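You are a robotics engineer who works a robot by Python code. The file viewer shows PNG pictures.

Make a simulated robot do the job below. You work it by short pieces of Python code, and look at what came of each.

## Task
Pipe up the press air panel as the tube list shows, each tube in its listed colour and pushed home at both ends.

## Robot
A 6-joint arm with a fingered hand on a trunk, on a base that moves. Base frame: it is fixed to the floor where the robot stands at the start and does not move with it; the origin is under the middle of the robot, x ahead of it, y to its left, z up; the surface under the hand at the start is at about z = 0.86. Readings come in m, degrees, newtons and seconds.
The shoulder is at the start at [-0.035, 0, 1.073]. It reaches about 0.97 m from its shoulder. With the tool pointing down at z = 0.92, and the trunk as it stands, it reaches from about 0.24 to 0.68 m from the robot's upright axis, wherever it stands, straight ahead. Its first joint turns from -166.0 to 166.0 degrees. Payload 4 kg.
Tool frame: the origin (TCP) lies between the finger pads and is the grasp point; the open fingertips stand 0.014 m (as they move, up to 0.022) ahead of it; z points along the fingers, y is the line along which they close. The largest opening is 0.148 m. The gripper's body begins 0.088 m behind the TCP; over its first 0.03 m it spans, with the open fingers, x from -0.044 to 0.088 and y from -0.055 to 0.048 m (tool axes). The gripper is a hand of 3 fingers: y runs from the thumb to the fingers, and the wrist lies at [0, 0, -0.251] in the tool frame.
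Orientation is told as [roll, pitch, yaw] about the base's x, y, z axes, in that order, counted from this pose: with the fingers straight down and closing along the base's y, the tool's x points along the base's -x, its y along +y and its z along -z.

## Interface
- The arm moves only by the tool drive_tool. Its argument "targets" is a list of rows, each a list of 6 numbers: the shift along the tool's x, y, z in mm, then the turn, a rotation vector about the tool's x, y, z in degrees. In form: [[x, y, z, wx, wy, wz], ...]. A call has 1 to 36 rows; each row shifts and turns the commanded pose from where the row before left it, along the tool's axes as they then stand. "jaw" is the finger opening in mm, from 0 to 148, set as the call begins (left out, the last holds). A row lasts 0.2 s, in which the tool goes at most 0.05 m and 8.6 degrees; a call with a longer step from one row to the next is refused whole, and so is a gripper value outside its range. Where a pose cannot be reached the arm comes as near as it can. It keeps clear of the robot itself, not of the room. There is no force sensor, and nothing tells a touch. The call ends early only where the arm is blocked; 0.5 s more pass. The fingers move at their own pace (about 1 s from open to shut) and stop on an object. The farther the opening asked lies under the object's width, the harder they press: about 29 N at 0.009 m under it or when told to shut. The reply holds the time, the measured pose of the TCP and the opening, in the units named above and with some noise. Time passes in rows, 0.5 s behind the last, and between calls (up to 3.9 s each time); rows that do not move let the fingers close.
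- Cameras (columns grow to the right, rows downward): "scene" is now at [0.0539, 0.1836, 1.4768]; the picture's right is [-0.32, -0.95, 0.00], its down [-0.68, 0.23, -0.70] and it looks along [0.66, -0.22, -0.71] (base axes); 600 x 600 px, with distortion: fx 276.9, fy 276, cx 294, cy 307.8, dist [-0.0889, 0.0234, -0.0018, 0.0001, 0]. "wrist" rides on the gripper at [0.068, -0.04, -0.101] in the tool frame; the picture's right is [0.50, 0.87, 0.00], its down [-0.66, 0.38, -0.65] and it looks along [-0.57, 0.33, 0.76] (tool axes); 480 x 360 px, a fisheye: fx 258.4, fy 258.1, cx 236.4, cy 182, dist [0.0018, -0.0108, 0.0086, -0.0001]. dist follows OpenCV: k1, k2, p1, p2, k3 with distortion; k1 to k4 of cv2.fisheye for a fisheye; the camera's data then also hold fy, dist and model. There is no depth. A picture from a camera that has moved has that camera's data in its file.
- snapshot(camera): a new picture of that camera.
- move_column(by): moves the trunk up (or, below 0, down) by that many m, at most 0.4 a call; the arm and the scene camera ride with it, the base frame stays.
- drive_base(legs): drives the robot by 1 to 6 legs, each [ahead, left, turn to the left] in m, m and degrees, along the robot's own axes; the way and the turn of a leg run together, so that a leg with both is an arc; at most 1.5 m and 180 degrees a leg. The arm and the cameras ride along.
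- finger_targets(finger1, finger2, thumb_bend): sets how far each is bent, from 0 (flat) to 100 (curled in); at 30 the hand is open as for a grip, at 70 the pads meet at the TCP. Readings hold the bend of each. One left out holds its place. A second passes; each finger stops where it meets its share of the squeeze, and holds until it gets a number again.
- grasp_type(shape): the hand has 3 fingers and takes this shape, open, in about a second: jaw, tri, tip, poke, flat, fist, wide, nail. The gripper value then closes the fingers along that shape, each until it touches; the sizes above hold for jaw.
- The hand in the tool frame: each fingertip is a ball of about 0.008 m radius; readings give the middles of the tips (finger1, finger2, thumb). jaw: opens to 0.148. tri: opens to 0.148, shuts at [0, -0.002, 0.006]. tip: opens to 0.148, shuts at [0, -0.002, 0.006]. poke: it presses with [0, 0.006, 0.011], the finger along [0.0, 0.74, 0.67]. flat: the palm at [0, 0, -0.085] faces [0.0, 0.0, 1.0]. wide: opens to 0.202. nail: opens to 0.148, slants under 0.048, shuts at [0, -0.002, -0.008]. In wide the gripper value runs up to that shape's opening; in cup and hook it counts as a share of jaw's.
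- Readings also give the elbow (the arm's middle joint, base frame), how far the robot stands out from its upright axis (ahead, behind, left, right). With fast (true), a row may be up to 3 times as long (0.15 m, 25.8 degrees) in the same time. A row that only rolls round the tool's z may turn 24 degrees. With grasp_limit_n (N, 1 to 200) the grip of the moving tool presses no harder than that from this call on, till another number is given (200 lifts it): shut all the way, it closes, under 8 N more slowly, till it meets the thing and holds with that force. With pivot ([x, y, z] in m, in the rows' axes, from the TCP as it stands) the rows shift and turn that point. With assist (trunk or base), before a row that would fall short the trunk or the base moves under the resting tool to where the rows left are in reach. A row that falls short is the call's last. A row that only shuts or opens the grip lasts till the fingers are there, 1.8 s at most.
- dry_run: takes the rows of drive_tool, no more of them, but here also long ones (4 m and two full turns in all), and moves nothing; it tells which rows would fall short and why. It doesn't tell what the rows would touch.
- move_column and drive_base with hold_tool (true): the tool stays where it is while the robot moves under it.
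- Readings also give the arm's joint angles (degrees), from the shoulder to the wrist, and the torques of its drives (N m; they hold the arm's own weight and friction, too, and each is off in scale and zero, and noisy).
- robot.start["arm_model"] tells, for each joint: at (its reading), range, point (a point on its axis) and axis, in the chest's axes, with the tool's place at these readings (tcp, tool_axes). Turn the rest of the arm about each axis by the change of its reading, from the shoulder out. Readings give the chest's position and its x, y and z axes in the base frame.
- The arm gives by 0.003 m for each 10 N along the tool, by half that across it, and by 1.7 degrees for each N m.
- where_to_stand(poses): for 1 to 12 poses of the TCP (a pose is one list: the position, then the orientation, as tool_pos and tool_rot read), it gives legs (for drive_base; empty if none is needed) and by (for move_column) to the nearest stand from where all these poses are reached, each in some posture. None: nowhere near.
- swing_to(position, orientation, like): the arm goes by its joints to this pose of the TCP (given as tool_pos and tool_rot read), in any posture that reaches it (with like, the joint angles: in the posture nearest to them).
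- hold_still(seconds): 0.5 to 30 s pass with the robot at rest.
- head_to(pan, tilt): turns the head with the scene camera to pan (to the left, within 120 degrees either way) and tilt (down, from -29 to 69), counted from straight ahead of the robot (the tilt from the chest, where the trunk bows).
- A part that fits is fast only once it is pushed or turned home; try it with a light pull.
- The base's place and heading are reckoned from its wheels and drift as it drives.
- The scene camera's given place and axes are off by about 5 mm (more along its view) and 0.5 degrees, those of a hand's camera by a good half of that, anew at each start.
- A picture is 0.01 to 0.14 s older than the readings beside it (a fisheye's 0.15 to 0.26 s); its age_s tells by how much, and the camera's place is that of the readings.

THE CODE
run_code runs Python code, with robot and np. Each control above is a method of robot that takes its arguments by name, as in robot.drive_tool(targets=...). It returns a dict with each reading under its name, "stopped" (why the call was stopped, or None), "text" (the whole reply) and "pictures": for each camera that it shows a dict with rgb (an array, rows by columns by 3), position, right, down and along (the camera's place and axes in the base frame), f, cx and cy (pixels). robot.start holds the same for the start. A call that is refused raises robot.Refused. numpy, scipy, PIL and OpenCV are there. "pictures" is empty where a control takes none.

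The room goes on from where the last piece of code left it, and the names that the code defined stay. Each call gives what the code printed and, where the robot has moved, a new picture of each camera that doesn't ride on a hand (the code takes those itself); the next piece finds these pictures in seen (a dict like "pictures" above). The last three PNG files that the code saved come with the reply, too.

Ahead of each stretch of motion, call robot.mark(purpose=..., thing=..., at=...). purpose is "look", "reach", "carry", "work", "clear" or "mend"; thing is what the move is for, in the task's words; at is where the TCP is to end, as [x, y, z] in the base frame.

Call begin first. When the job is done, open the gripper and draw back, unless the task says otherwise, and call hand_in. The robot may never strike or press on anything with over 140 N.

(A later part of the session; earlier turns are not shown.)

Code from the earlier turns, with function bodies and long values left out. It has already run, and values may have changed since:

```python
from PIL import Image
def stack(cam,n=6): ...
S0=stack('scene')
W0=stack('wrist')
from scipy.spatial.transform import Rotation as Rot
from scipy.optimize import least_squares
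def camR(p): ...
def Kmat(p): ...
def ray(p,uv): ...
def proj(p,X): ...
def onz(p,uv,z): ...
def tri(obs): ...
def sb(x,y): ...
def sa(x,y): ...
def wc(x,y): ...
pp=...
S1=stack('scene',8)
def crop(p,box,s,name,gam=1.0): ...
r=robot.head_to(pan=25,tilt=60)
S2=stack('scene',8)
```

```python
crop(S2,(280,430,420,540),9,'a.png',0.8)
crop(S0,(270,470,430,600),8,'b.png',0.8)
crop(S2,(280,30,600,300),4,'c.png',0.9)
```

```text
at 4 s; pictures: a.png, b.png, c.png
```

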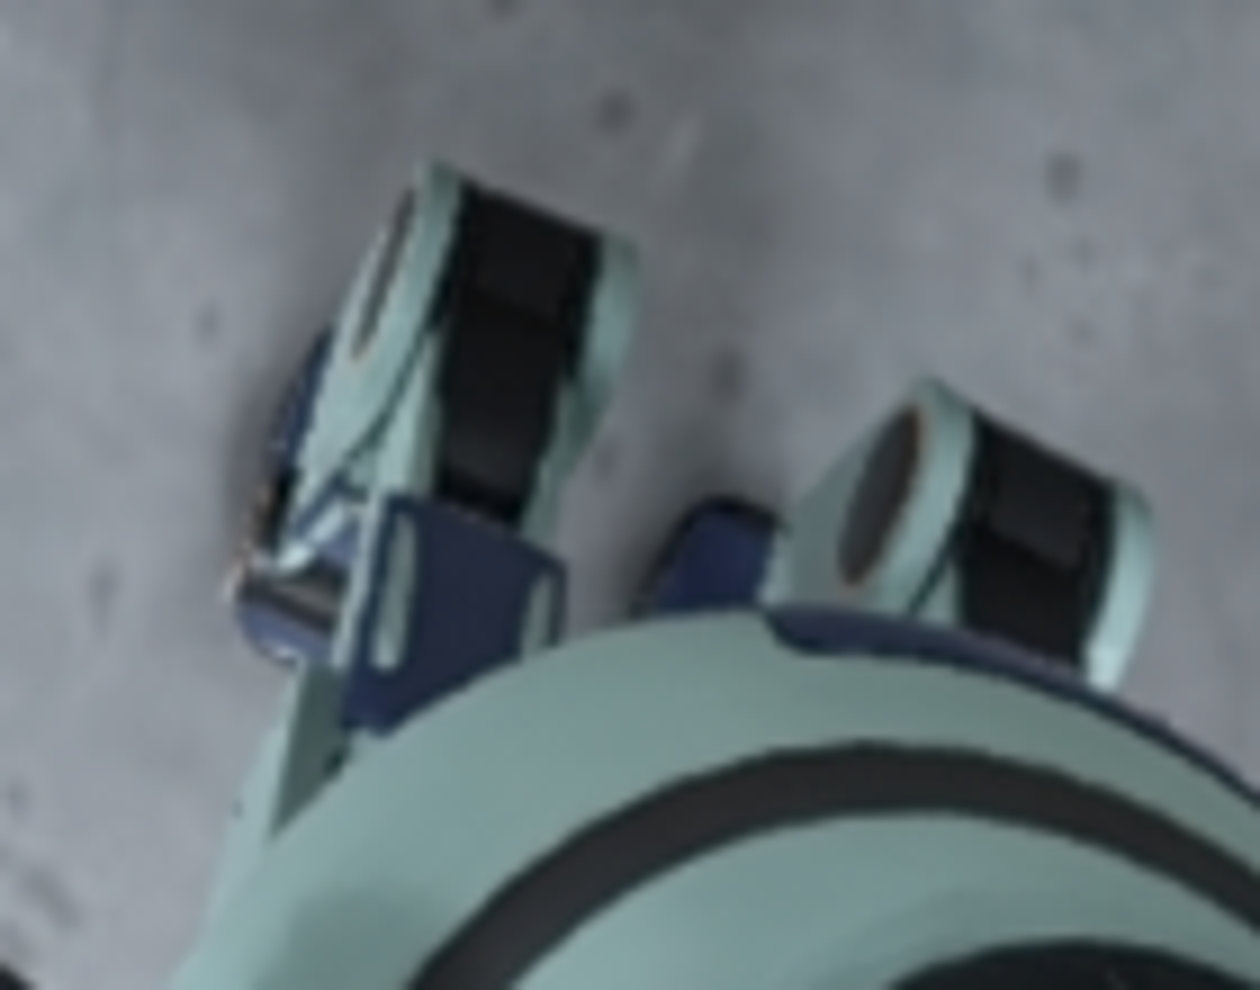

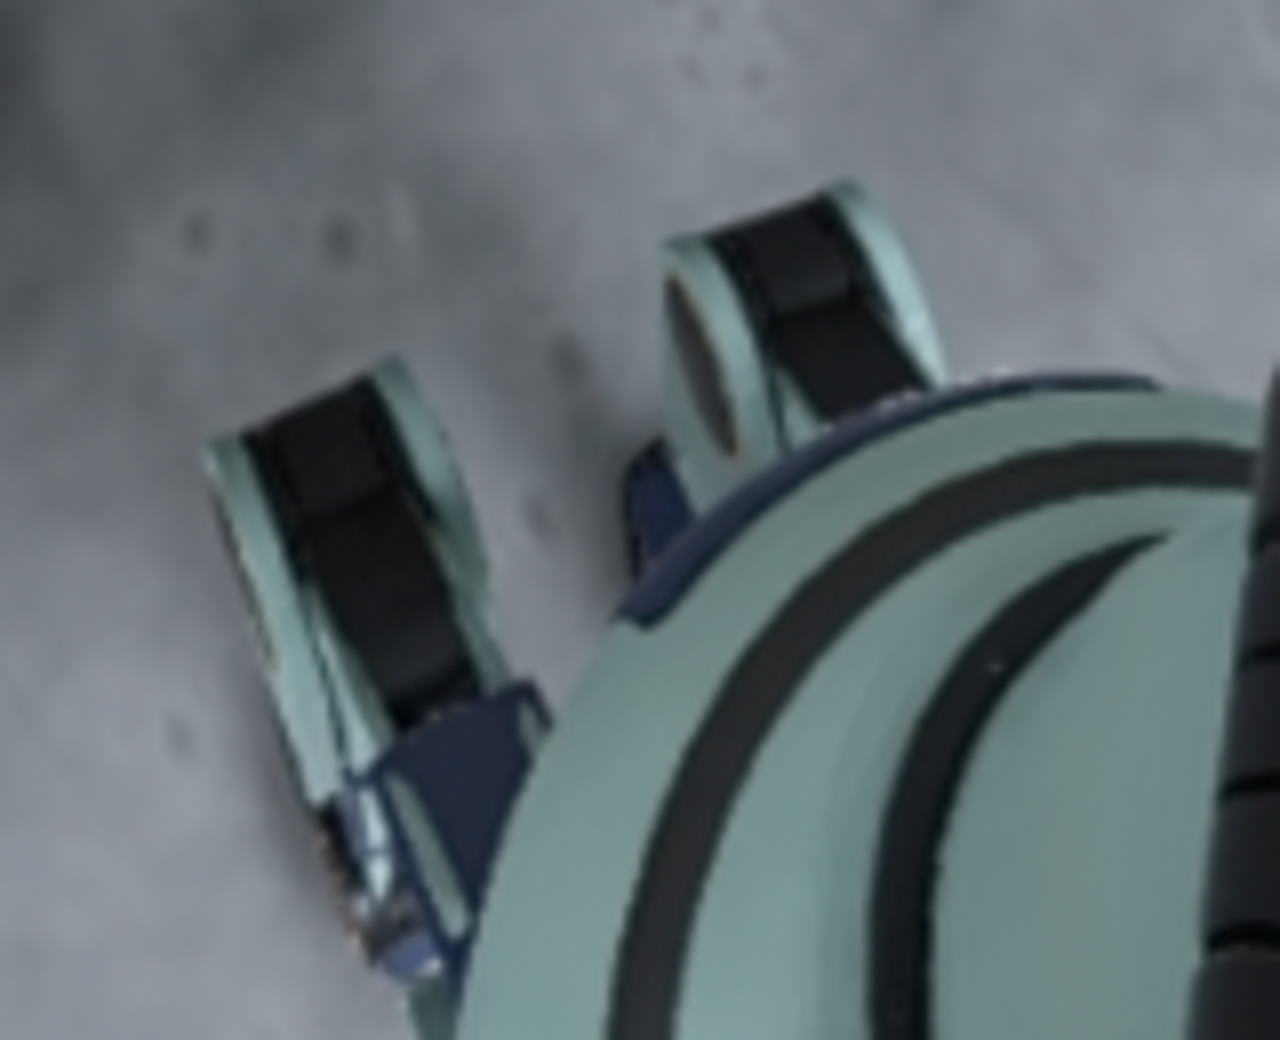

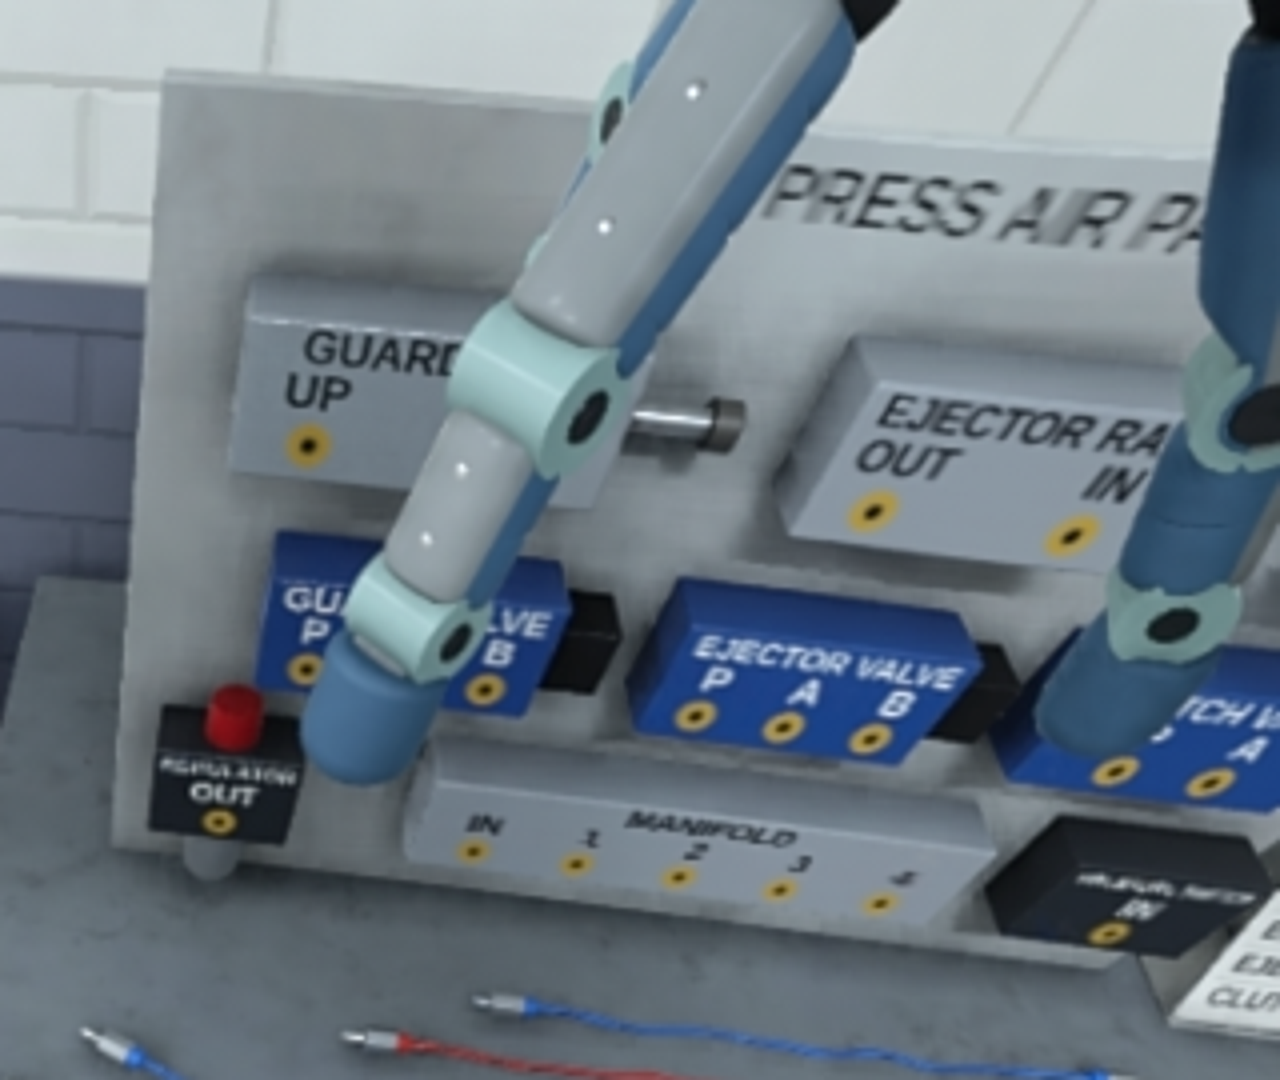

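```python
robot.mark(purpose="look",thing="fifth blue tube",at=[0.273,0.212,1.327])
r=robot.head_to(pan=95,tilt=35)
S3=stack('scene',6)
crop(S3,(0,0,600,600),2,'a.png')
```

```text
at 5 s; pictures: scene, a.png
```

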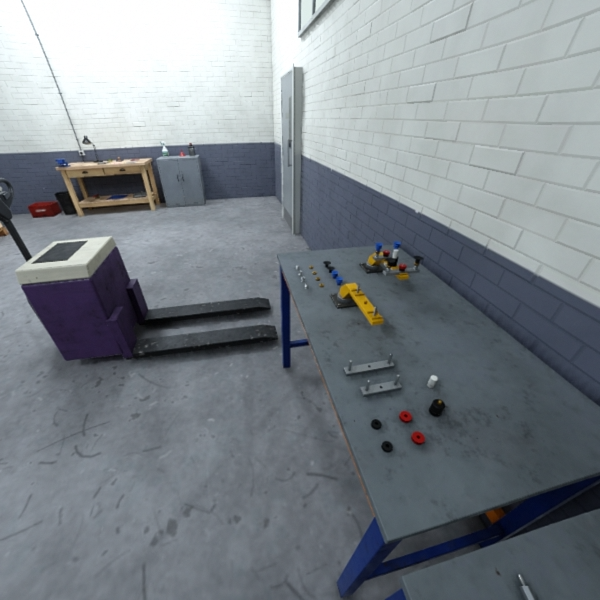

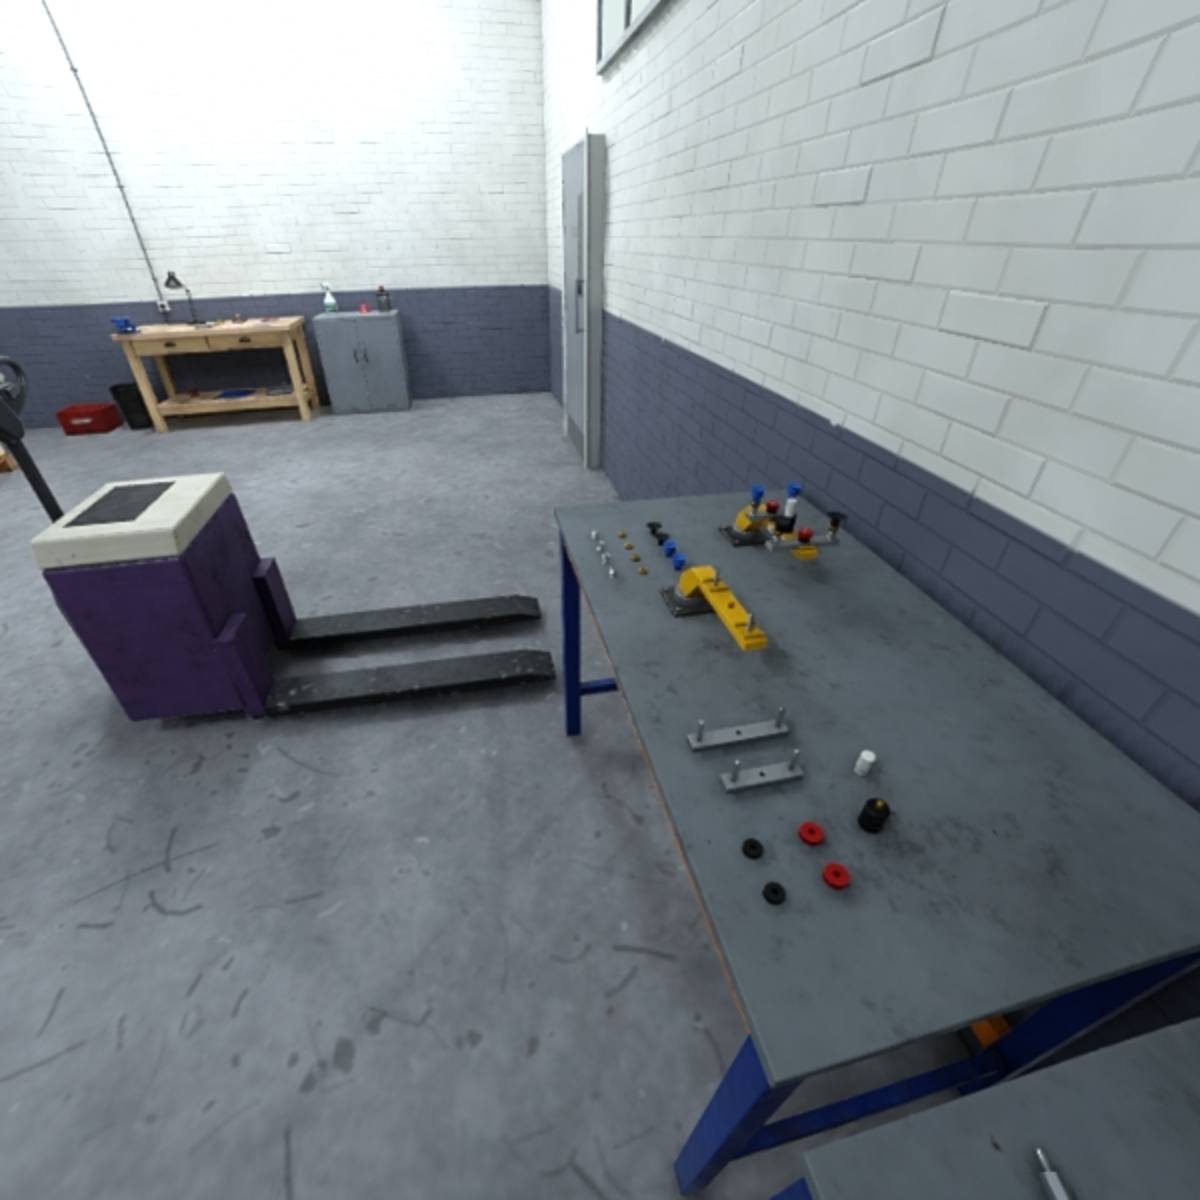

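```python
robot.mark(purpose="look",thing="press air panel",at=[0.273,0.212,1.327])
r=robot.head_to(pan=-8,tilt=48)
S4=stack('scene',8)
def poly_len(p,pts,z=0.865):
    X=onz(p,pts,z); return X, np.linalg.norm(np.diff(X,axis=0),axis=1).sum()
T={'b_top':[(160,628),(225,619),(350,604),(450,590),(560,594),(640,570),(700,555),(770,505),(824,446),(845,412)],
'b_under':[(83,750),(155,729),(280,690),(340,650),(400,625),(520,515),(610,443),(716,396),(765,381)],
'b_back':[(487,367),(538,341),(620,303),(700,262),(800,207),(850,183),(940,131),(972,117)],
'r_back':[(402,467),(455,440),(560,392),(670,328),(780,276),(903,200),(935,183)],
'y1':[(783,330),(826,303),(915,260),(950,228),(1010,196),(1070,155),(1158,101),(1185,87)],
'y2':[(988,263),(1026,239),(1100,200),(1135,173),(1190,145),(1310,65),(1333,50)],
'y3':[(1058,293),(1096,268),(1185,218),(1225,183),(1285,150),(1310,123),(1370,85),(1392,70)],
'b_right':[(742,545),(795,513),(880,463),(935,420),(1010,375),(1060,337),(1095,320),(1192,247),(1222,228)],
'r_front':[(548,780),(610,738),(730,660),(840,575),(965,497),(1000,460),(1092,392),(1130,368)]}
for k,v in T.items():
    X,L=poly_len(S0,[sa(*q) for q in v]); print(k,round(L,3),X[0],X[1],X[-2],X[-1],np.linalg.norm(X[0]-X[1]).round(4))
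crop(S4,(0,0,600,600),2,'a.png')
import time
```

```text
b_top 0.468 [0.4128 0.3961 0.865 ] [0.4073 0.3585 0.865 ] [ 0.4106 -0.0224  0.865 ] [ 0.4311 -0.0463  0.865 ] 0.038
b_under 0.47 [0.3511 0.4386 0.865 ] [0.3517 0.3996 0.865 ] [0.4711 0.0312 0.865 ] [ 0.4724 -0.0047  0.865 ] 0.039
b_back 0.471 [0.5443 0.174  0.865 ] [0.556  0.1351 0.865 ] [ 0.6724 -0.241   0.865 ] [ 0.6806 -0.2763  0.865 ] 0.0406
r_back 0.47 [0.4809 0.2424 0.865 ] [0.4911 0.2059 0.865 ] [ 0.6052 -0.1733  0.865 ] [ 0.615  -0.2069  0.865 ] 0.0379
y1 0.475 [ 0.5107 -0.033   0.865 ] [ 0.5244 -0.0721  0.865 ] [ 0.6484 -0.4472  0.865 ] [ 0.658  -0.4834  0.865 ] 0.0414
y2 0.476 [ 0.522  -0.2045  0.865 ] [ 0.5352 -0.2452  0.865 ] [ 0.6493 -0.6204  0.865 ] [ 0.6619 -0.6594  0.865 ] 0.0428
y3 0.476 [ 0.4782 -0.2394  0.865 ] [ 0.4909 -0.2805  0.865 ] [ 0.6066 -0.655   0.865 ] [ 0.6185 -0.6931  0.865 ] 0.0431
b_right 0.475 [0.3602 0.0529 0.865 ] [0.3705 0.014  0.865 ] [ 0.4857 -0.3652  0.865 ] [ 0.4955 -0.4013  0.865 ] 0.0402
r_front 0.471 [0.2612 0.1978 0.865 ] [0.2726 0.1606 0.865 ] [ 0.3911 -0.2139  0.865 ] [ 0.4002 -0.2508  0.865 ] 0.0389
at 7 s; pictures: scene, a.png
```

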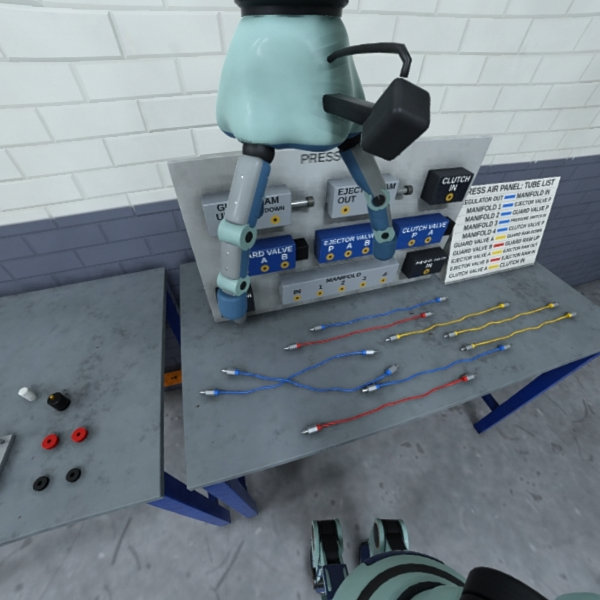

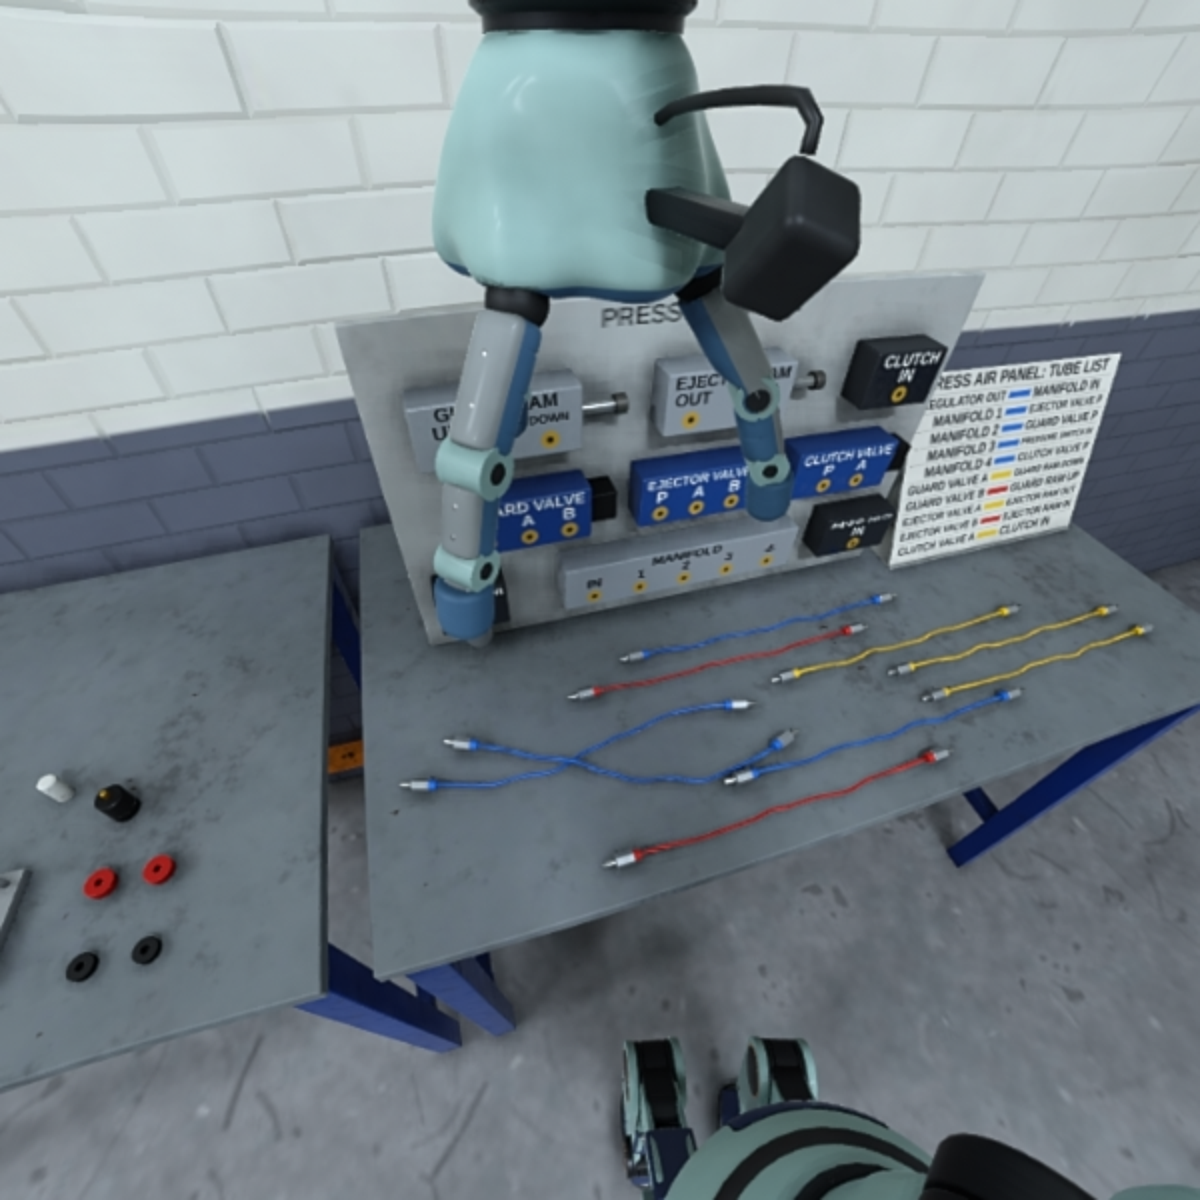

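```python
R0=np.diag([-1.,1,-1])
def rotm(rpy): return Rot.from_euler('xyz',rpy,degrees=True).as_matrix()@R0
def rpy_of(R): return Rot.from_matrix(R@R0.T).as_euler('xyz',degrees=True)
st=robot.start
Rt=rotm(st['tool_rot']); Pt=np.array(st['tool_pos'])
print(Rt, Pt+Rt@np.array([0.068,-0.04,-0.101]), W0['position'])
def onplane(p,uv,P0,n):
    d=ray(p,uv); t=((P0-p['position'])@n)/(d@n); return p['position']+d*t[:,None]
def h(x,y): return ((x+.5)/2-.5,(y+.5)/2-.5)
for nm,uv in [('base',(697,285)),('pip',(756,400)),('dip',(769,471)),('tip',(768,500)),('tipend',(768,519))]:
    X=onplane(S4,h(*uv),Pt+Rt@np.array([0.009,0,0]),Rt[:,0])[0]; print(nm,Rt.T@(X-Pt))
crop(S4,(200,100,440,330),5,'a.png',0.8)
print(st['chest axes'], st['chest position'])
```

```text
[[-1.      0.     -0.0017]
 [ 0.      1.      0.    ]
 [ 0.0017  0.     -1.    ]] [0.2053 0.1722 1.4284] [0.2041 0.1728 1.4278]
base [ 0.009  -0.0363 -0.0915]
pip [ 0.009  -0.0648 -0.0506]
dip [ 0.009  -0.0771 -0.0187]
tip [ 0.009  -0.0801 -0.0037]
tipend [ 0.009  -0.0826  0.0069]
[[0.9857, 0.0, -0.1686], [0.0, 1.0, 0.0], [0.1686, 0.0, 0.9857]] [-0.0643, -0.0003, 1.078]
at 7 s; pictures: a.png
```

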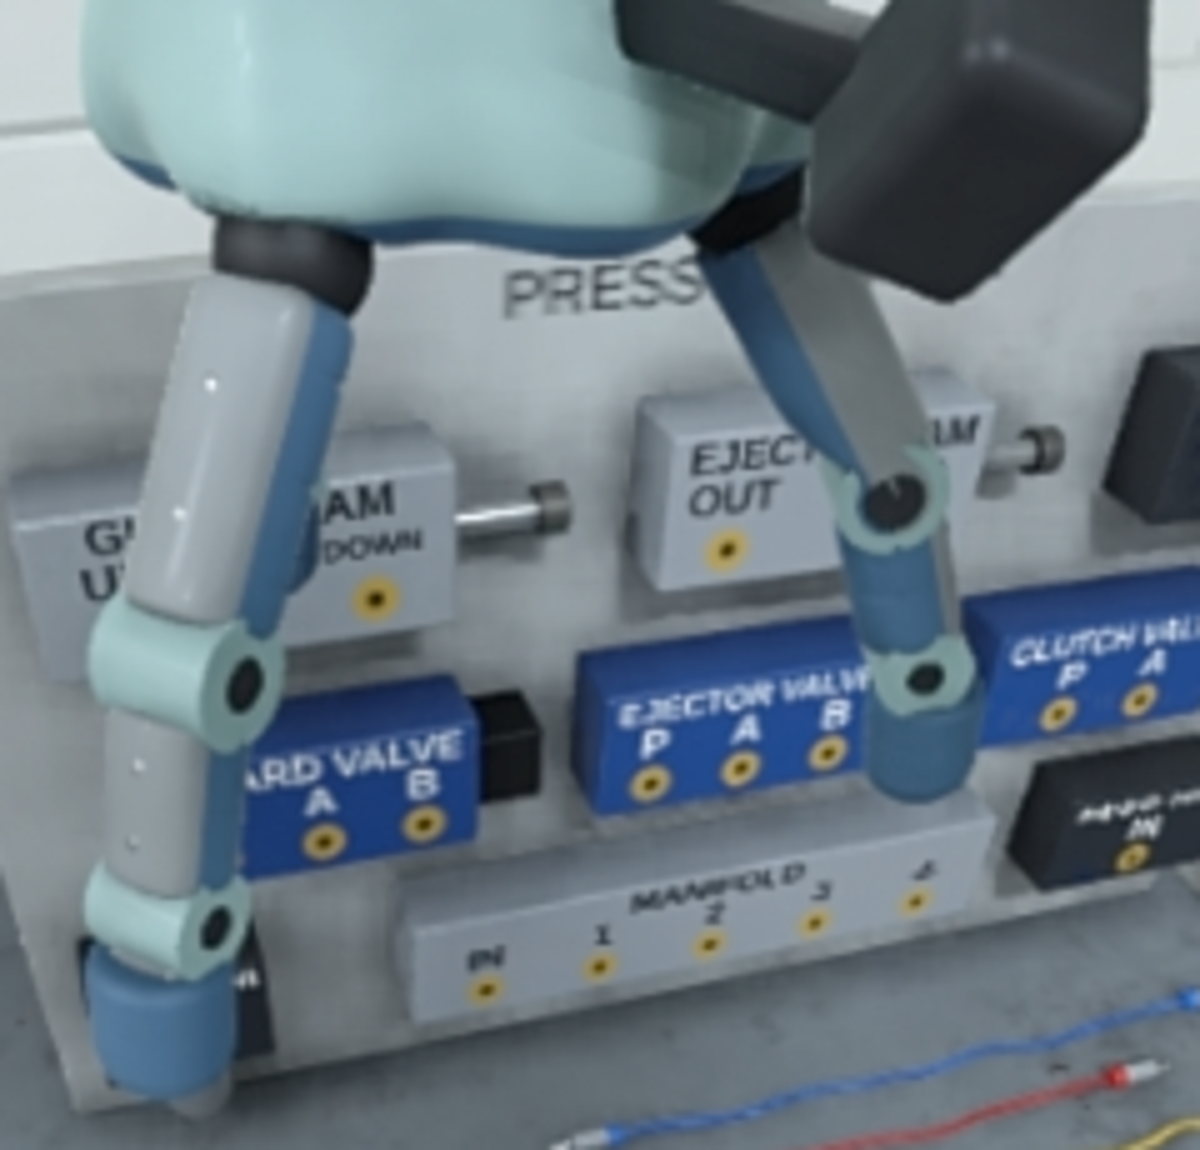

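```python
def ring_center(p,uv,rad=6,it=4):
    a=p['rgb'].astype(float); uv=np.array(uv,float)
    yel=np.minimum(a[...,0],a[...,1]*1.2)-a[...,2]
    for i in range(it):
        x0,y0=int(round(uv[0])),int(round(uv[1])); R=int(rad+2)
        if x0-R<0 or y0-R<0 or x0+R>=a.shape[1] or y0+R>=a.shape[0]: return None
        ys,xs=np.mgrid[y0-R:y0+R+1,x0-R:x0+R+1]; v=yel[ys,xs]; d=np.hypot(xs-uv[0],ys-uv[1])
        bg=np.median(v[d>rad]); top=v[d<=rad].max()
        if top<15: return None
        w=np.clip((v-bg)/(top-bg)-0.3,0,0.4)*(d<=rad)
        uv=np.array([(w*xs).sum(),(w*ys).sum()])/w.sum()
    return uv
def c4(x,y): return (280+(x+.5)/4-.5,30+(y+.5)/4-.5)
def d5(x,y): return (200+(x+.5)/5-.5,100+(y+.5)/5-.5)
OBS={}
OBS['S0']={k:v[0] for k,v in pp.items()}; OBS['S0'].update(M4=sb(1004,732),EI=sb(902,382),CI=sb(1199,291))
OBS['W0']={k:v[1] for k,v in pp.items()}
OBS['S1']={k:h(*v) for k,v in dict(REG=(110,915),MIN=(253,806),M1=(300,771),M2=(343,739),M3=(382,710),M4=(417,684),GP=(79,824),GA=(134,789),GB=(182,757),EB=(350,649),CP=(430,599),CA=(458,583),PS=(485,633),GD=(104,678),EO=(265,596),EI=(337,560),CI=(452,503)).items()}
OBS['S2']={k:c4(*v) for k,v in dict(REG=(218,821),MIN=(473,851),M1=(576,864),M2=(679,877),M3=(780,890),M4=(881,903),GB=(485,690),EP=(695,716),EA=(783,727),EB=(870,739),CP=(1115,771),CA=(1211,783),PS=(1109,934),GU=(308,445),EO=(873,512),EI=(1072,537)).items()}
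OBS['S4']={k:d5(*v) for k,v in dict(MIN=(486,989),M1=(599,966),M2=(709,944),M3=(815,922),M4=(916,902),GA=(324,842),GB=(423,824),EP=(651,783),EA=(741,767),EB=(828,752),CP=(1057,714),CA=(1139,700),PS=(1131,858),GD=(375,598),EO=(726,550)).items()}
OBS['S4']['CI']=h(898,394)
PIC=dict(S0=S0,W0=W0,S1=S1,S2=S2,S4=S4)
for v in OBS:
    for k in list(OBS[v]):
        c=ring_center(PIC[v],OBS[v][k]); 
        if c is None or np.linalg.norm(c-OBS[v][k])>1: print(v,k,c,OBS[v][k])
        else: OBS[v][k]=c
def corr(p,e):
    q=dict(p); C=camR(p); q['position']=np.array(p['position'])+C.T@e[:3]; C2=Rot.from_rotvec(e[3:]).as_matrix().T@C
    q['right'],q['down'],q['along']=C2; return q
names=['REG','MIN','M1','M2','M3','M4','PS','GP','GA','GB','EP','EA','EB','CP','CA','GU','GD','EO','EI','CI']
X0=[]
for k in names:
    o=[(PIC[v],OBS[v][k]) for v in OBS if k in OBS[v]]
    X0.append(onplane(o[0][0],o[0][1],np.array([0.645*.956,0.645*.292,1]),np.array([.956,.292,0]))[0])
X0=np.array(X0)
TP=[(sa(610,738),wc(850,86)),(sa(1092,392),wc(216,52)),(sa(155,729),wc(1148,404)),(sa(225,619),wc(1038,441)),(sa(716,396),wc(507,294)),(sa(824,446),wc(458,175)),(sa(455,440),wc(750,438)),(sa(538,341),wc(610,476))]
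def res(x):
    es,ew=x[:6],x[6:12]; X=x[12:72].reshape(-1,3); pl=x[72:75]; zt=x[75]; Y=x[76:].reshape(-1,2); r=[]
    for v in OBS:
        p=corr(PIC[v],es if v[0]=='S' else ew)
        ks=list(OBS[v]); r.append(((proj(p,X[[names.index(k) for k in ks]])-np.array([OBS[v][k] for k in ks]))/0.25).ravel())
    Y3=np.c_[Y,np.full(len(Y),zt)]
    r.append(((proj(corr(S0,es),Y3)-np.array([t[0] for t in TP]))/0.5).ravel()); r.append(((proj(corr(W0,ew),Y3)-np.array([t[1] for t in TP]))/0.5).ravel())
    n=np.array([np.cos(pl[0]),np.sin(pl[0]),pl[1]]); r.append((X@n-pl[1]-pl[2])/0.005)
    r+= [es[:3]/0.005,es[3:]/0.008,ew[:3]/0.003,ew[3:]/0.005,[(zt-0.866)/0.004]]
    return np.concatenate(r)
x0=np.r_[np.zeros(12),X0.ravel(),0.3,0,0.645,0.866,np.array([onz(S0,t[0],0.866)[0,:2] for t in TP]).ravel()]
s=least_squares(res,x0,loss='soft_l1'); x=s.x; print(s.cost,x[:6],x[6:12],np.degrees(x[72]),x[73:76])
X=x[12:72].reshape(-1,3); a=x[72]
for k,q in zip(names,X): print(k,q,'u,v',round(q[0]*np.cos(a)+q[1]*np.sin(a),4),round(-q[0]*np.sin(a)+q[1]*np.cos(a),4))
ES,EW=x[:6].copy(),x[6:12].copy(); PORT={k:q.copy() for k,q in zip(names,X)}
```

```text
S0 CP [317.2621 236.4473] (316.8, 235.4)
S0 CA [331.4897 230.9815] (331.2, 230.0)
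13.31172674942496 [ 0.003  -0.0003  0.0073 -0.0065  0.004  -0.0023] [ 0.0011 -0.0006 -0.0019 -0.0007 -0.0001 -0.0017] 17.039908248756657 [0.0026 0.6208 0.8651]
REG [0.5401 0.3554 0.9427] u,v 0.6205 0.1815
MIN [0.5879 0.2026 0.9415] u,v 0.6215 0.0215
M1 [0.6067 0.1403 0.9416] u,v 0.6212 -0.0436
M2 [0.6258 0.0781 0.9414] u,v 0.6213 -0.1087
M3 [0.6441 0.016  0.942 ] u,v 0.6205 -0.1735
M4 [ 0.6642 -0.0467  0.9409] u,v 0.6214 -0.2393
PS [ 0.708  -0.1905  0.9412] u,v 0.6211 -0.3896
GP [0.5489 0.3246 1.0629] u,v 0.62 0.1495
GA [0.5638 0.2789 1.0623] u,v 0.6207 0.1014
GB [0.578  0.2331 1.062 ] u,v 0.621 0.0535
EP [0.611  0.124  1.0619] u,v 0.6205 -0.0605
EA [0.626  0.0777 1.0612] u,v 0.6212 -0.1092
EB [0.6395 0.0319 1.0616] u,v 0.6208 -0.1569
CP [ 0.6789 -0.0981  1.0616] u,v 0.6204 -0.2927
CA [ 0.692  -0.1472  1.0623] u,v 0.6185 -0.3435
GU [0.5429 0.3456 1.1824] u,v 0.6203 0.1713
GD [0.5716 0.25   1.1828] u,v 0.6198 0.0715
EO [0.6182 0.1019 1.1816] u,v 0.621 -0.0837
EI [0.6439 0.0156 1.1822] u,v 0.6202 -0.1738
CI [ 0.6995 -0.1623  1.1812] u,v 0.6212 -0.3601
at 7 s; pictures: none, as the robot has not moved
```

```python
AM=st['arm_model']; JI=[0,1,3,4,5,6]
AT=np.array(AM['at'])[JI]; RNG=np.array(AM['range'])[JI]; PT=np.array(AM['point'])[JI]; AX=np.array(AM['axis'])[JI]; AX/=np.linalg.norm(AX,axis=1)[:,None]
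TCP0=np.array(AM['tcp']); TA0=np.array(AM['tool_axes']).T
U_,_,V_=np.linalg.svd(TA0); TA0=U_@V_
def chest_of(r): return np.array(r['chest position']),np.array(r['chest axes']).T
def rod(ax,a):
    K=np.array([[0,-ax[2],ax[1]],[ax[2],0,-ax[0]],[-ax[1],ax[0],0]]); return np.eye(3)+np.sin(a)*K+(1-np.cos(a))*K@K
def fk(q,ch,full=False):
    R=ch[1].copy(); t=ch[0].copy(); pts=[];axs=[]
    for i in range(6):
        pts.append(R@PT[i]+t); axs.append(R@AX[i])
        Ri=rod(AX[i],np.radians(q[i]-AT[i])); t=t+R@(PT[i]-Ri@PT[i]); R=R@Ri
    P=R@TCP0+t; Rr=R@TA0
    return (P,Rr,np.array(pts),np.array(axs)) if full else (P,Rr)
def ik(P,R,q0,ch,it=60):
    q=np.array(q0,float)
    for i in range(it):
        p,r,pts,axs=fk(q,ch,True); e=np.r_[P-p,0.25*Rot.from_matrix(R@r.T).as_rotvec()]
        if np.linalg.norm(e)<2e-5: break
        J=np.r_[np.cross(axs,p-pts).T,0.25*axs.T]
        dq=np.degrees(J.T@np.linalg.solve(J@J.T+1e-5*np.eye(6),e)); m=np.abs(dq).max()
        q+=dq*min(1,20/m)
    return q,np.linalg.norm(e)
def inlim(q,m=0): return bool(np.all(q>RNG[:,0]+m) and np.all(q<RNG[:,1]-m))
CH=chest_of(st); print(fk(AT,CH))
YAW=np.radians(17.04); Uv=np.array([np.cos(YAW),np.sin(YAW),0]); Vv=np.array([-np.sin(YAW),np.cos(YAW),0]); Zv=np.array([0,0,1.])
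def graspR(a,th,w=Zv,spin=0):
    a=np.array(a,float); a/=np.linalg.norm(a); w=w-a*(a@w); w=w/np.linalg.norm(w); th=np.radians(th)
    z=a*np.sin(th)-w*np.cos(th); y=-a*np.cos(th)-w*np.sin(th); return np.c_[np.cross(y,z),y,z]@rod(Zv,np.radians(spin))
def adir(deg): return np.array([np.cos(np.radians(deg)),np.sin(np.radians(deg)),0])
def allik(P,R,ch):
    q,e=ik(P,R,[-20,20,110,10,40,0],ch,200)
    if e>1e-3: return None
    out=[]
    for qq in (q,np.r_[q[:3],q[3]+180,-q[4],q[5]+180]):
        qq=qq.copy(); qq[[3,5]]=(qq[[3,5]]+180)%360-180; out.append(qq.round())
    return sorted(out,key=lambda q:abs(q[3]))
for dz in (0,-0.1,-0.2):
  ch=(CH[0]+[0,0,dz],CH[1]); print('dz',dz)
  for th in (45,58):
    print(' th',th)
    for nm,P,a in [('topL',[.41,.37,.87],adir(82)),('topR',[.42,-.03,.87],adir(-50)),('rfrontL',[.267,.18,.87],adir(107)),('y3L',[.485,-.26,.87],adir(107)),('rbackR',[.61,-.19,.87],adir(-73))]+[(k,PORT[k]-0.02*Uv,Uv) for k in ('REG','M2','PS','GP','EA','CA','GU','CI')]:
        print('  ',nm,allik(np.array(P),graspR(a,th),ch))
```

```text
(array([0.2728, 0.212 , 1.328 ]), array([[-1.    ,  0.0001,  0.0003],
       [ 0.0001,  1.    , -0.0002],
       [-0.0003, -0.0002, -1.    ]]))
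dz 0
 th 45
   topL [array([-25.,  31., 113.,  89.,  33.,  41.]), array([ -25.,   31.,  113.,  -91.,  -33., -139.])]
   topR [array([-17.,  23., 133.,  83., -44., 158.]), array([-17.,  23., 133., -97.,  44., -22.])]
   rfrontL [array([ -2.,  22., 134.,  62.,  50.,  19.]), array([  -2.,   22.,  134., -118.,  -50., -161.])]
   y3L [array([ 37.,  70.,  30.,  31., 110.,  35.]), array([  37.,   70.,   30., -149., -110., -145.])]
   rbackR [array([  2.,  44.,  82., -63.,  48., -63.]), array([  2.,  44.,  82., 117., -48., 117.])]
   REG [array([-39.,  26., 107.,  76., -20., 116.]), array([ -39.,   26.,  107., -104.,   20.,  -64.])]
   M2 [array([  -3.,   23.,  110.,  -57.,  -12., -134.]), array([ -3.,  23., 110., 123.,  12.,  46.])]
   PS [array([25., 40., 78., 66., 34., 89.]), array([  25.,   40.,   78., -114.,  -34.,  -91.])]
   GP [array([ -36.,   14.,  104.,  -60.,   20., -112.]), array([-36.,  14., 104., 120., -20.,  68.])]
   EA [array([ -3.,  11., 105.,  44.,  14., 126.]), array([  -3.,   11.,  105., -136.,  -14.,  -54.])]
   CA [array([ 22.,  26.,  80.,  53.,  38., 107.]), array([  22.,   26.,   80., -127.,  -38.,  -73.])]
   GU [array([ -41.,    9.,   90.,  -38.,   36., -136.]), array([-41.,   9.,  90., 142., -36.,  44.])]
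   CI [array([ 24.,  25.,  63.,  40.,  52., 124.]), array([  24.,   25.,   63., -140.,  -52.,  -56.])]
 th 58
   topL [array([ -21.,   35.,  115.,  -76.,  -47., -158.]), array([-21.,  35., 115., 104.,  47.,  22.])]
   topR [array([-22.,  30., 134.,  76., -60., 171.]), array([ -22.,   30.,  134., -104.,   60.,   -9.])]
   rfrontL [array([  4.,  30., 131.,  65.,  62.,  10.]), array([   4.,   30.,  131., -115.,  -62., -170.])]
   y3L None
   rbackR [array([ -1.,  47.,  84., -79.,  56., -47.]), array([ -1.,  47.,  84., 101., -56., 133.])]
   REG [array([-40.,  28., 114.,  41., -35., 151.]), array([ -40.,   28.,  114., -139.,   35.,  -29.])]
   M2 [array([  -1.,   25.,  118.,  -26.,  -31., -166.]), array([ -1.,  25., 118., 154.,  31.,  14.])]
   PS [array([  27.,   40.,   85.,  -82.,  -39., -123.]), array([27., 40., 85., 98., 39., 57.])]
   GP [array([-37.,  13., 113.,  60., -23., 128.]), array([ -37.,   13.,  113., -120.,   23.,  -52.])]
   EA [array([  -1.,   11.,  114.,  -49.,  -18., -141.]), array([ -1.,  11., 114., 131.,  18.,  39.])]
   CA [array([24., 25., 90., 86., 36., 74.]), array([  24.,   25.,   90.,  -94.,  -36., -106.])]
   GU [array([-42.,   6., 102., -75.,  25., -99.]), array([-42.,   6., 102., 105., -25.,  81.])]
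   CI [array([ 26.,  21.,  77.,  65.,  43., 100.]), array([  26.,   21.,   77., -115.,  -43.,  -80.])]
dz -0.1
 th 45
   topL [array([-26.,  19., 111.,  71.,  35.,  64.]), array([ -26.,   19.,  111., -109.,  -35., -116.])]
   topR [array([-18.,   7., 132., -80.,  45., -46.]), array([-18.,   7., 132., 100., -45., 134.])]
   rfrontL [array([ -2.,   6., 132.,  52.,  59.,  36.]), array([  -2.,    6.,  132., -128.,  -59., -144.])]
   y3L [array([ 38.,  64.,  26.,  33., 119.,  40.]), array([  38.,   64.,   26., -147., -119., -140.])]
   rbackR [array([  2.,  35.,  81., -56.,  53., -74.]), array([  2.,  35.,  81., 124., -53., 106.])]
   REG [array([ -40.,   17.,  103.,  -67.,   22., -102.]), array([-40.,  17., 103., 113., -22.,  78.])]
   M2 [array([ -3.,  13., 106.,  53.,  12., 117.]), array([  -3.,   13.,  106., -127.,  -12.,  -63.])]
   PS [array([ 25.,  33.,  73.,  53.,  41., 105.]), array([  25.,   33.,   73., -127.,  -41.,  -75.])]
   GP [array([ -38.,    8.,   94.,  -38.,   31., -136.]), array([-38.,   8.,  94., 142., -31.,  44.])]
   EA [array([ -3.,   6.,  95.,  22.,  27., 150.]), array([  -3.,    6.,   95., -158.,  -27.,  -30.])]
   CA [array([ 23.,  23.,  70.,  42.,  48., 121.]), array([  23.,   23.,   70., -138.,  -48.,  -59.])]
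   GU [array([ -42.,    8.,   74.,  -29.,   50., -147.]), array([-42.,   8.,  74., 151., -50.,  33.])]
   CI [array([ 25.,  29.,  40.,  34.,  68., 137.]), array([  25.,   29.,   40., -146.,  -68.,  -43.])]
 th 58
   topL [array([ -22.,   22.,  116.,  -87.,  -45., -141.]), array([-22.,  22., 116.,  93.,  45.,  39.])]
   topR [array([-23.,  13., 135.,  87., -58., 152.]), array([-23.,  13., 135., -93.,  58., -28.])]
   rfrontL [array([  4.,  14., 132.,  58.,  70.,  25.]), array([   4.,   14.,  132., -122.,  -70., -155.])]
   y3L None
   rbackR [array([ -1.,  37.,  85., -73.,  59., -58.]), array([ -1.,  37.,  85., 107., -59., 122.])]
   REG [array([-41.,  17., 112.,  61., -27., 129.]), array([ -41.,   17.,  112., -119.,   27.,  -51.])]
   M2 [array([  -1.,   13.,  115.,  -42.,  -20., -148.]), array([ -1.,  13., 115., 138.,  20.,  32.])]
   PS [array([28., 32., 83., 84., 39., 75.]), array([  28.,   32.,   83.,  -96.,  -39., -105.])]
   GP [array([-39.,   5., 106., -81.,  22., -93.]), array([-39.,   5., 106.,  99., -22.,  87.])]
   EA [array([ -1.,   3., 107.,  74.,  14.,  97.]), array([  -1.,    3.,  107., -106.,  -14.,  -83.])]
   CA [array([25., 20., 83., 69., 40., 95.]), array([  25.,   20.,   83., -111.,  -40.,  -85.])]
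   GU [array([ -44.,    3.,   89.,  -51.,   34., -126.]), array([-44.,   3.,  89., 129., -34.,  54.])]
   CI [array([ 27.,  20.,  62.,  53.,  52., 118.]), array([  27.,   20.,   62., -127.,  -52.,  -62.])]
dz -0.2
 th 45
   topL [array([-27.,  10., 106.,  54.,  41.,  86.]), array([ -27.,   10.,  106., -126.,  -41.,  -94.])]
   topR [array([-19.,  -4., 126., -64.,  51., -68.]), array([-19.,  -4., 126., 116., -51., 112.])]
   rfrontL [array([ -2.,  -5., 126.,  46.,  71.,  51.]), array([  -2.,   -5.,  126., -134.,  -71., -129.])]
   y3L None
   rbackR [array([  2.,  28.,  75., -49.,  61., -86.]), array([  2.,  28.,  75., 131., -61.,  94.])]
   REG [array([ -41.,   11.,   94.,  -44.,   32., -128.]), array([-41.,  11.,  94., 136., -32.,  52.])]
   M2 [array([ -3.,   6.,  97.,  24.,  24., 147.]), array([  -3.,    6.,   97., -156.,  -24.,  -33.])]
   PS [array([ 26.,  29.,  63.,  43.,  51., 119.]), array([  26.,   29.,   63., -137.,  -51.,  -61.])]
   GP [array([ -39.,    7.,   80.,  -28.,   46., -148.]), array([-39.,   7.,  80., 152., -46.,  32.])]
   EA [array([ -3.,   4.,  81.,  14.,  42., 159.]), array([  -3.,    4.,   81., -166.,  -42.,  -21.])]
   CA [array([ 24.,  24.,  51.,  35.,  62., 134.]), array([  24.,   24.,   51., -145.,  -62.,  -46.])]
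   GU [array([ -44.,   14.,   49.,  -25.,   68., -156.]), array([-44.,  14.,  49., 155., -68.,  24.])]
   CI None
 th 58
   topL [array([-22.,  11., 113.,  79.,  45.,  59.]), array([ -22.,   11.,  113., -101.,  -45., -121.])]
   topR [array([-25.,  -1., 131., -81.,  60., -49.]), array([-25.,  -1., 131.,  99., -60., 131.])]
   rfrontL [array([  4.,   1., 128.,  54.,  79.,  39.]), array([   4.,    1.,  128., -126.,  -79., -141.])]
   y3L None
   rbackR [array([ -1.,  29.,  81., -67.,  63., -70.]), array([ -1.,  29.,  81., 113., -63., 110.])]
   REG [array([-43.,   9., 105., -87.,  25., -85.]), array([-43.,   9., 105.,  93., -25.,  95.])]
   M2 [array([ -1.,   4., 109.,  87.,  13.,  84.]), array([ -1.,   4., 109., -93., -13., -96.])]
   PS [array([28., 26., 76., 69., 43., 94.]), array([  28.,   26.,   76., -111.,  -43.,  -86.])]
   GP [array([ -40.,    2.,   94.,  -52.,   30., -125.]), array([-40.,   2.,  94., 128., -30.,  55.])]
   EA [array([ -2.,  -1.,  95.,  35.,  23., 139.]), array([  -2.,   -1.,   95., -145.,  -23.,  -41.])]
   CA [array([ 26.,  18.,  69.,  55.,  48., 114.]), array([  26.,   18.,   69., -125.,  -48.,  -66.])]
   GU [array([ -45.,    4.,   71.,  -38.,   47., -143.]), array([-45.,   4.,  71., 142., -47.,  37.])]
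   CI [array([ 28.,  28.,  31.,  44.,  68., 137.]), array([  28.,   28.,   31., -136.,  -68.,  -43.])]
at 7 s; pictures: none, as the robot has not moved
```

```python
robot.mark(purpose="reach",thing="blue tube",at=[0.41,0.37,0.87])
r=robot.finger_targets(finger1=58,finger2=100,thumb_bend=58)
print(r['text'])
S5=stack('scene',4); W5=stack('wrist',4)
crop(S5,(200,100,440,330),5,'a.png',0.8)
crop(W5,(0,0,480,360),2,'b.png',0.7)
```

```text
time: 8.7
tool_pos: [0.2731, 0.2122, 1.3272]
tool_rot: [0.0, 0.1, 0.0]
opening: 0.049
shape: fingers
bend: [54.0, 63.0, 57.0]
fingertips: [[0.0313, 0.018, 0.0083], [-0.0179, 0.0095, 0.0057], [-0.0002, -0.0381, 0.0089]]
joint angles: [-44.3, -5.3, 0.0, 71.6, -7.1, 106.6, -48.2]
joint torques: [-1.11, -12.45, -0.09, -8.15, -0.08, 0.19, -0.02]
elbow: [0.0312, 0.0011, 1.4418]
trunk travel left (down, up): [-0.225, 0.092]
robot x, y, heading: [-0.0019, 0.0012, 0.3]
stands out: [0.331, 0.302, 0.334, 0.26]
chest position: [-0.0643, -0.0003, 1.078]
chest axes: [[0.9857, 0.0, -0.1686], [0.0, 1.0, 0.0], [0.1686, 0.0, 0.9857]]
head pan, tilt: [0.5, 46.9]
at 9 s; pictures: scene, a.png, b.png
```

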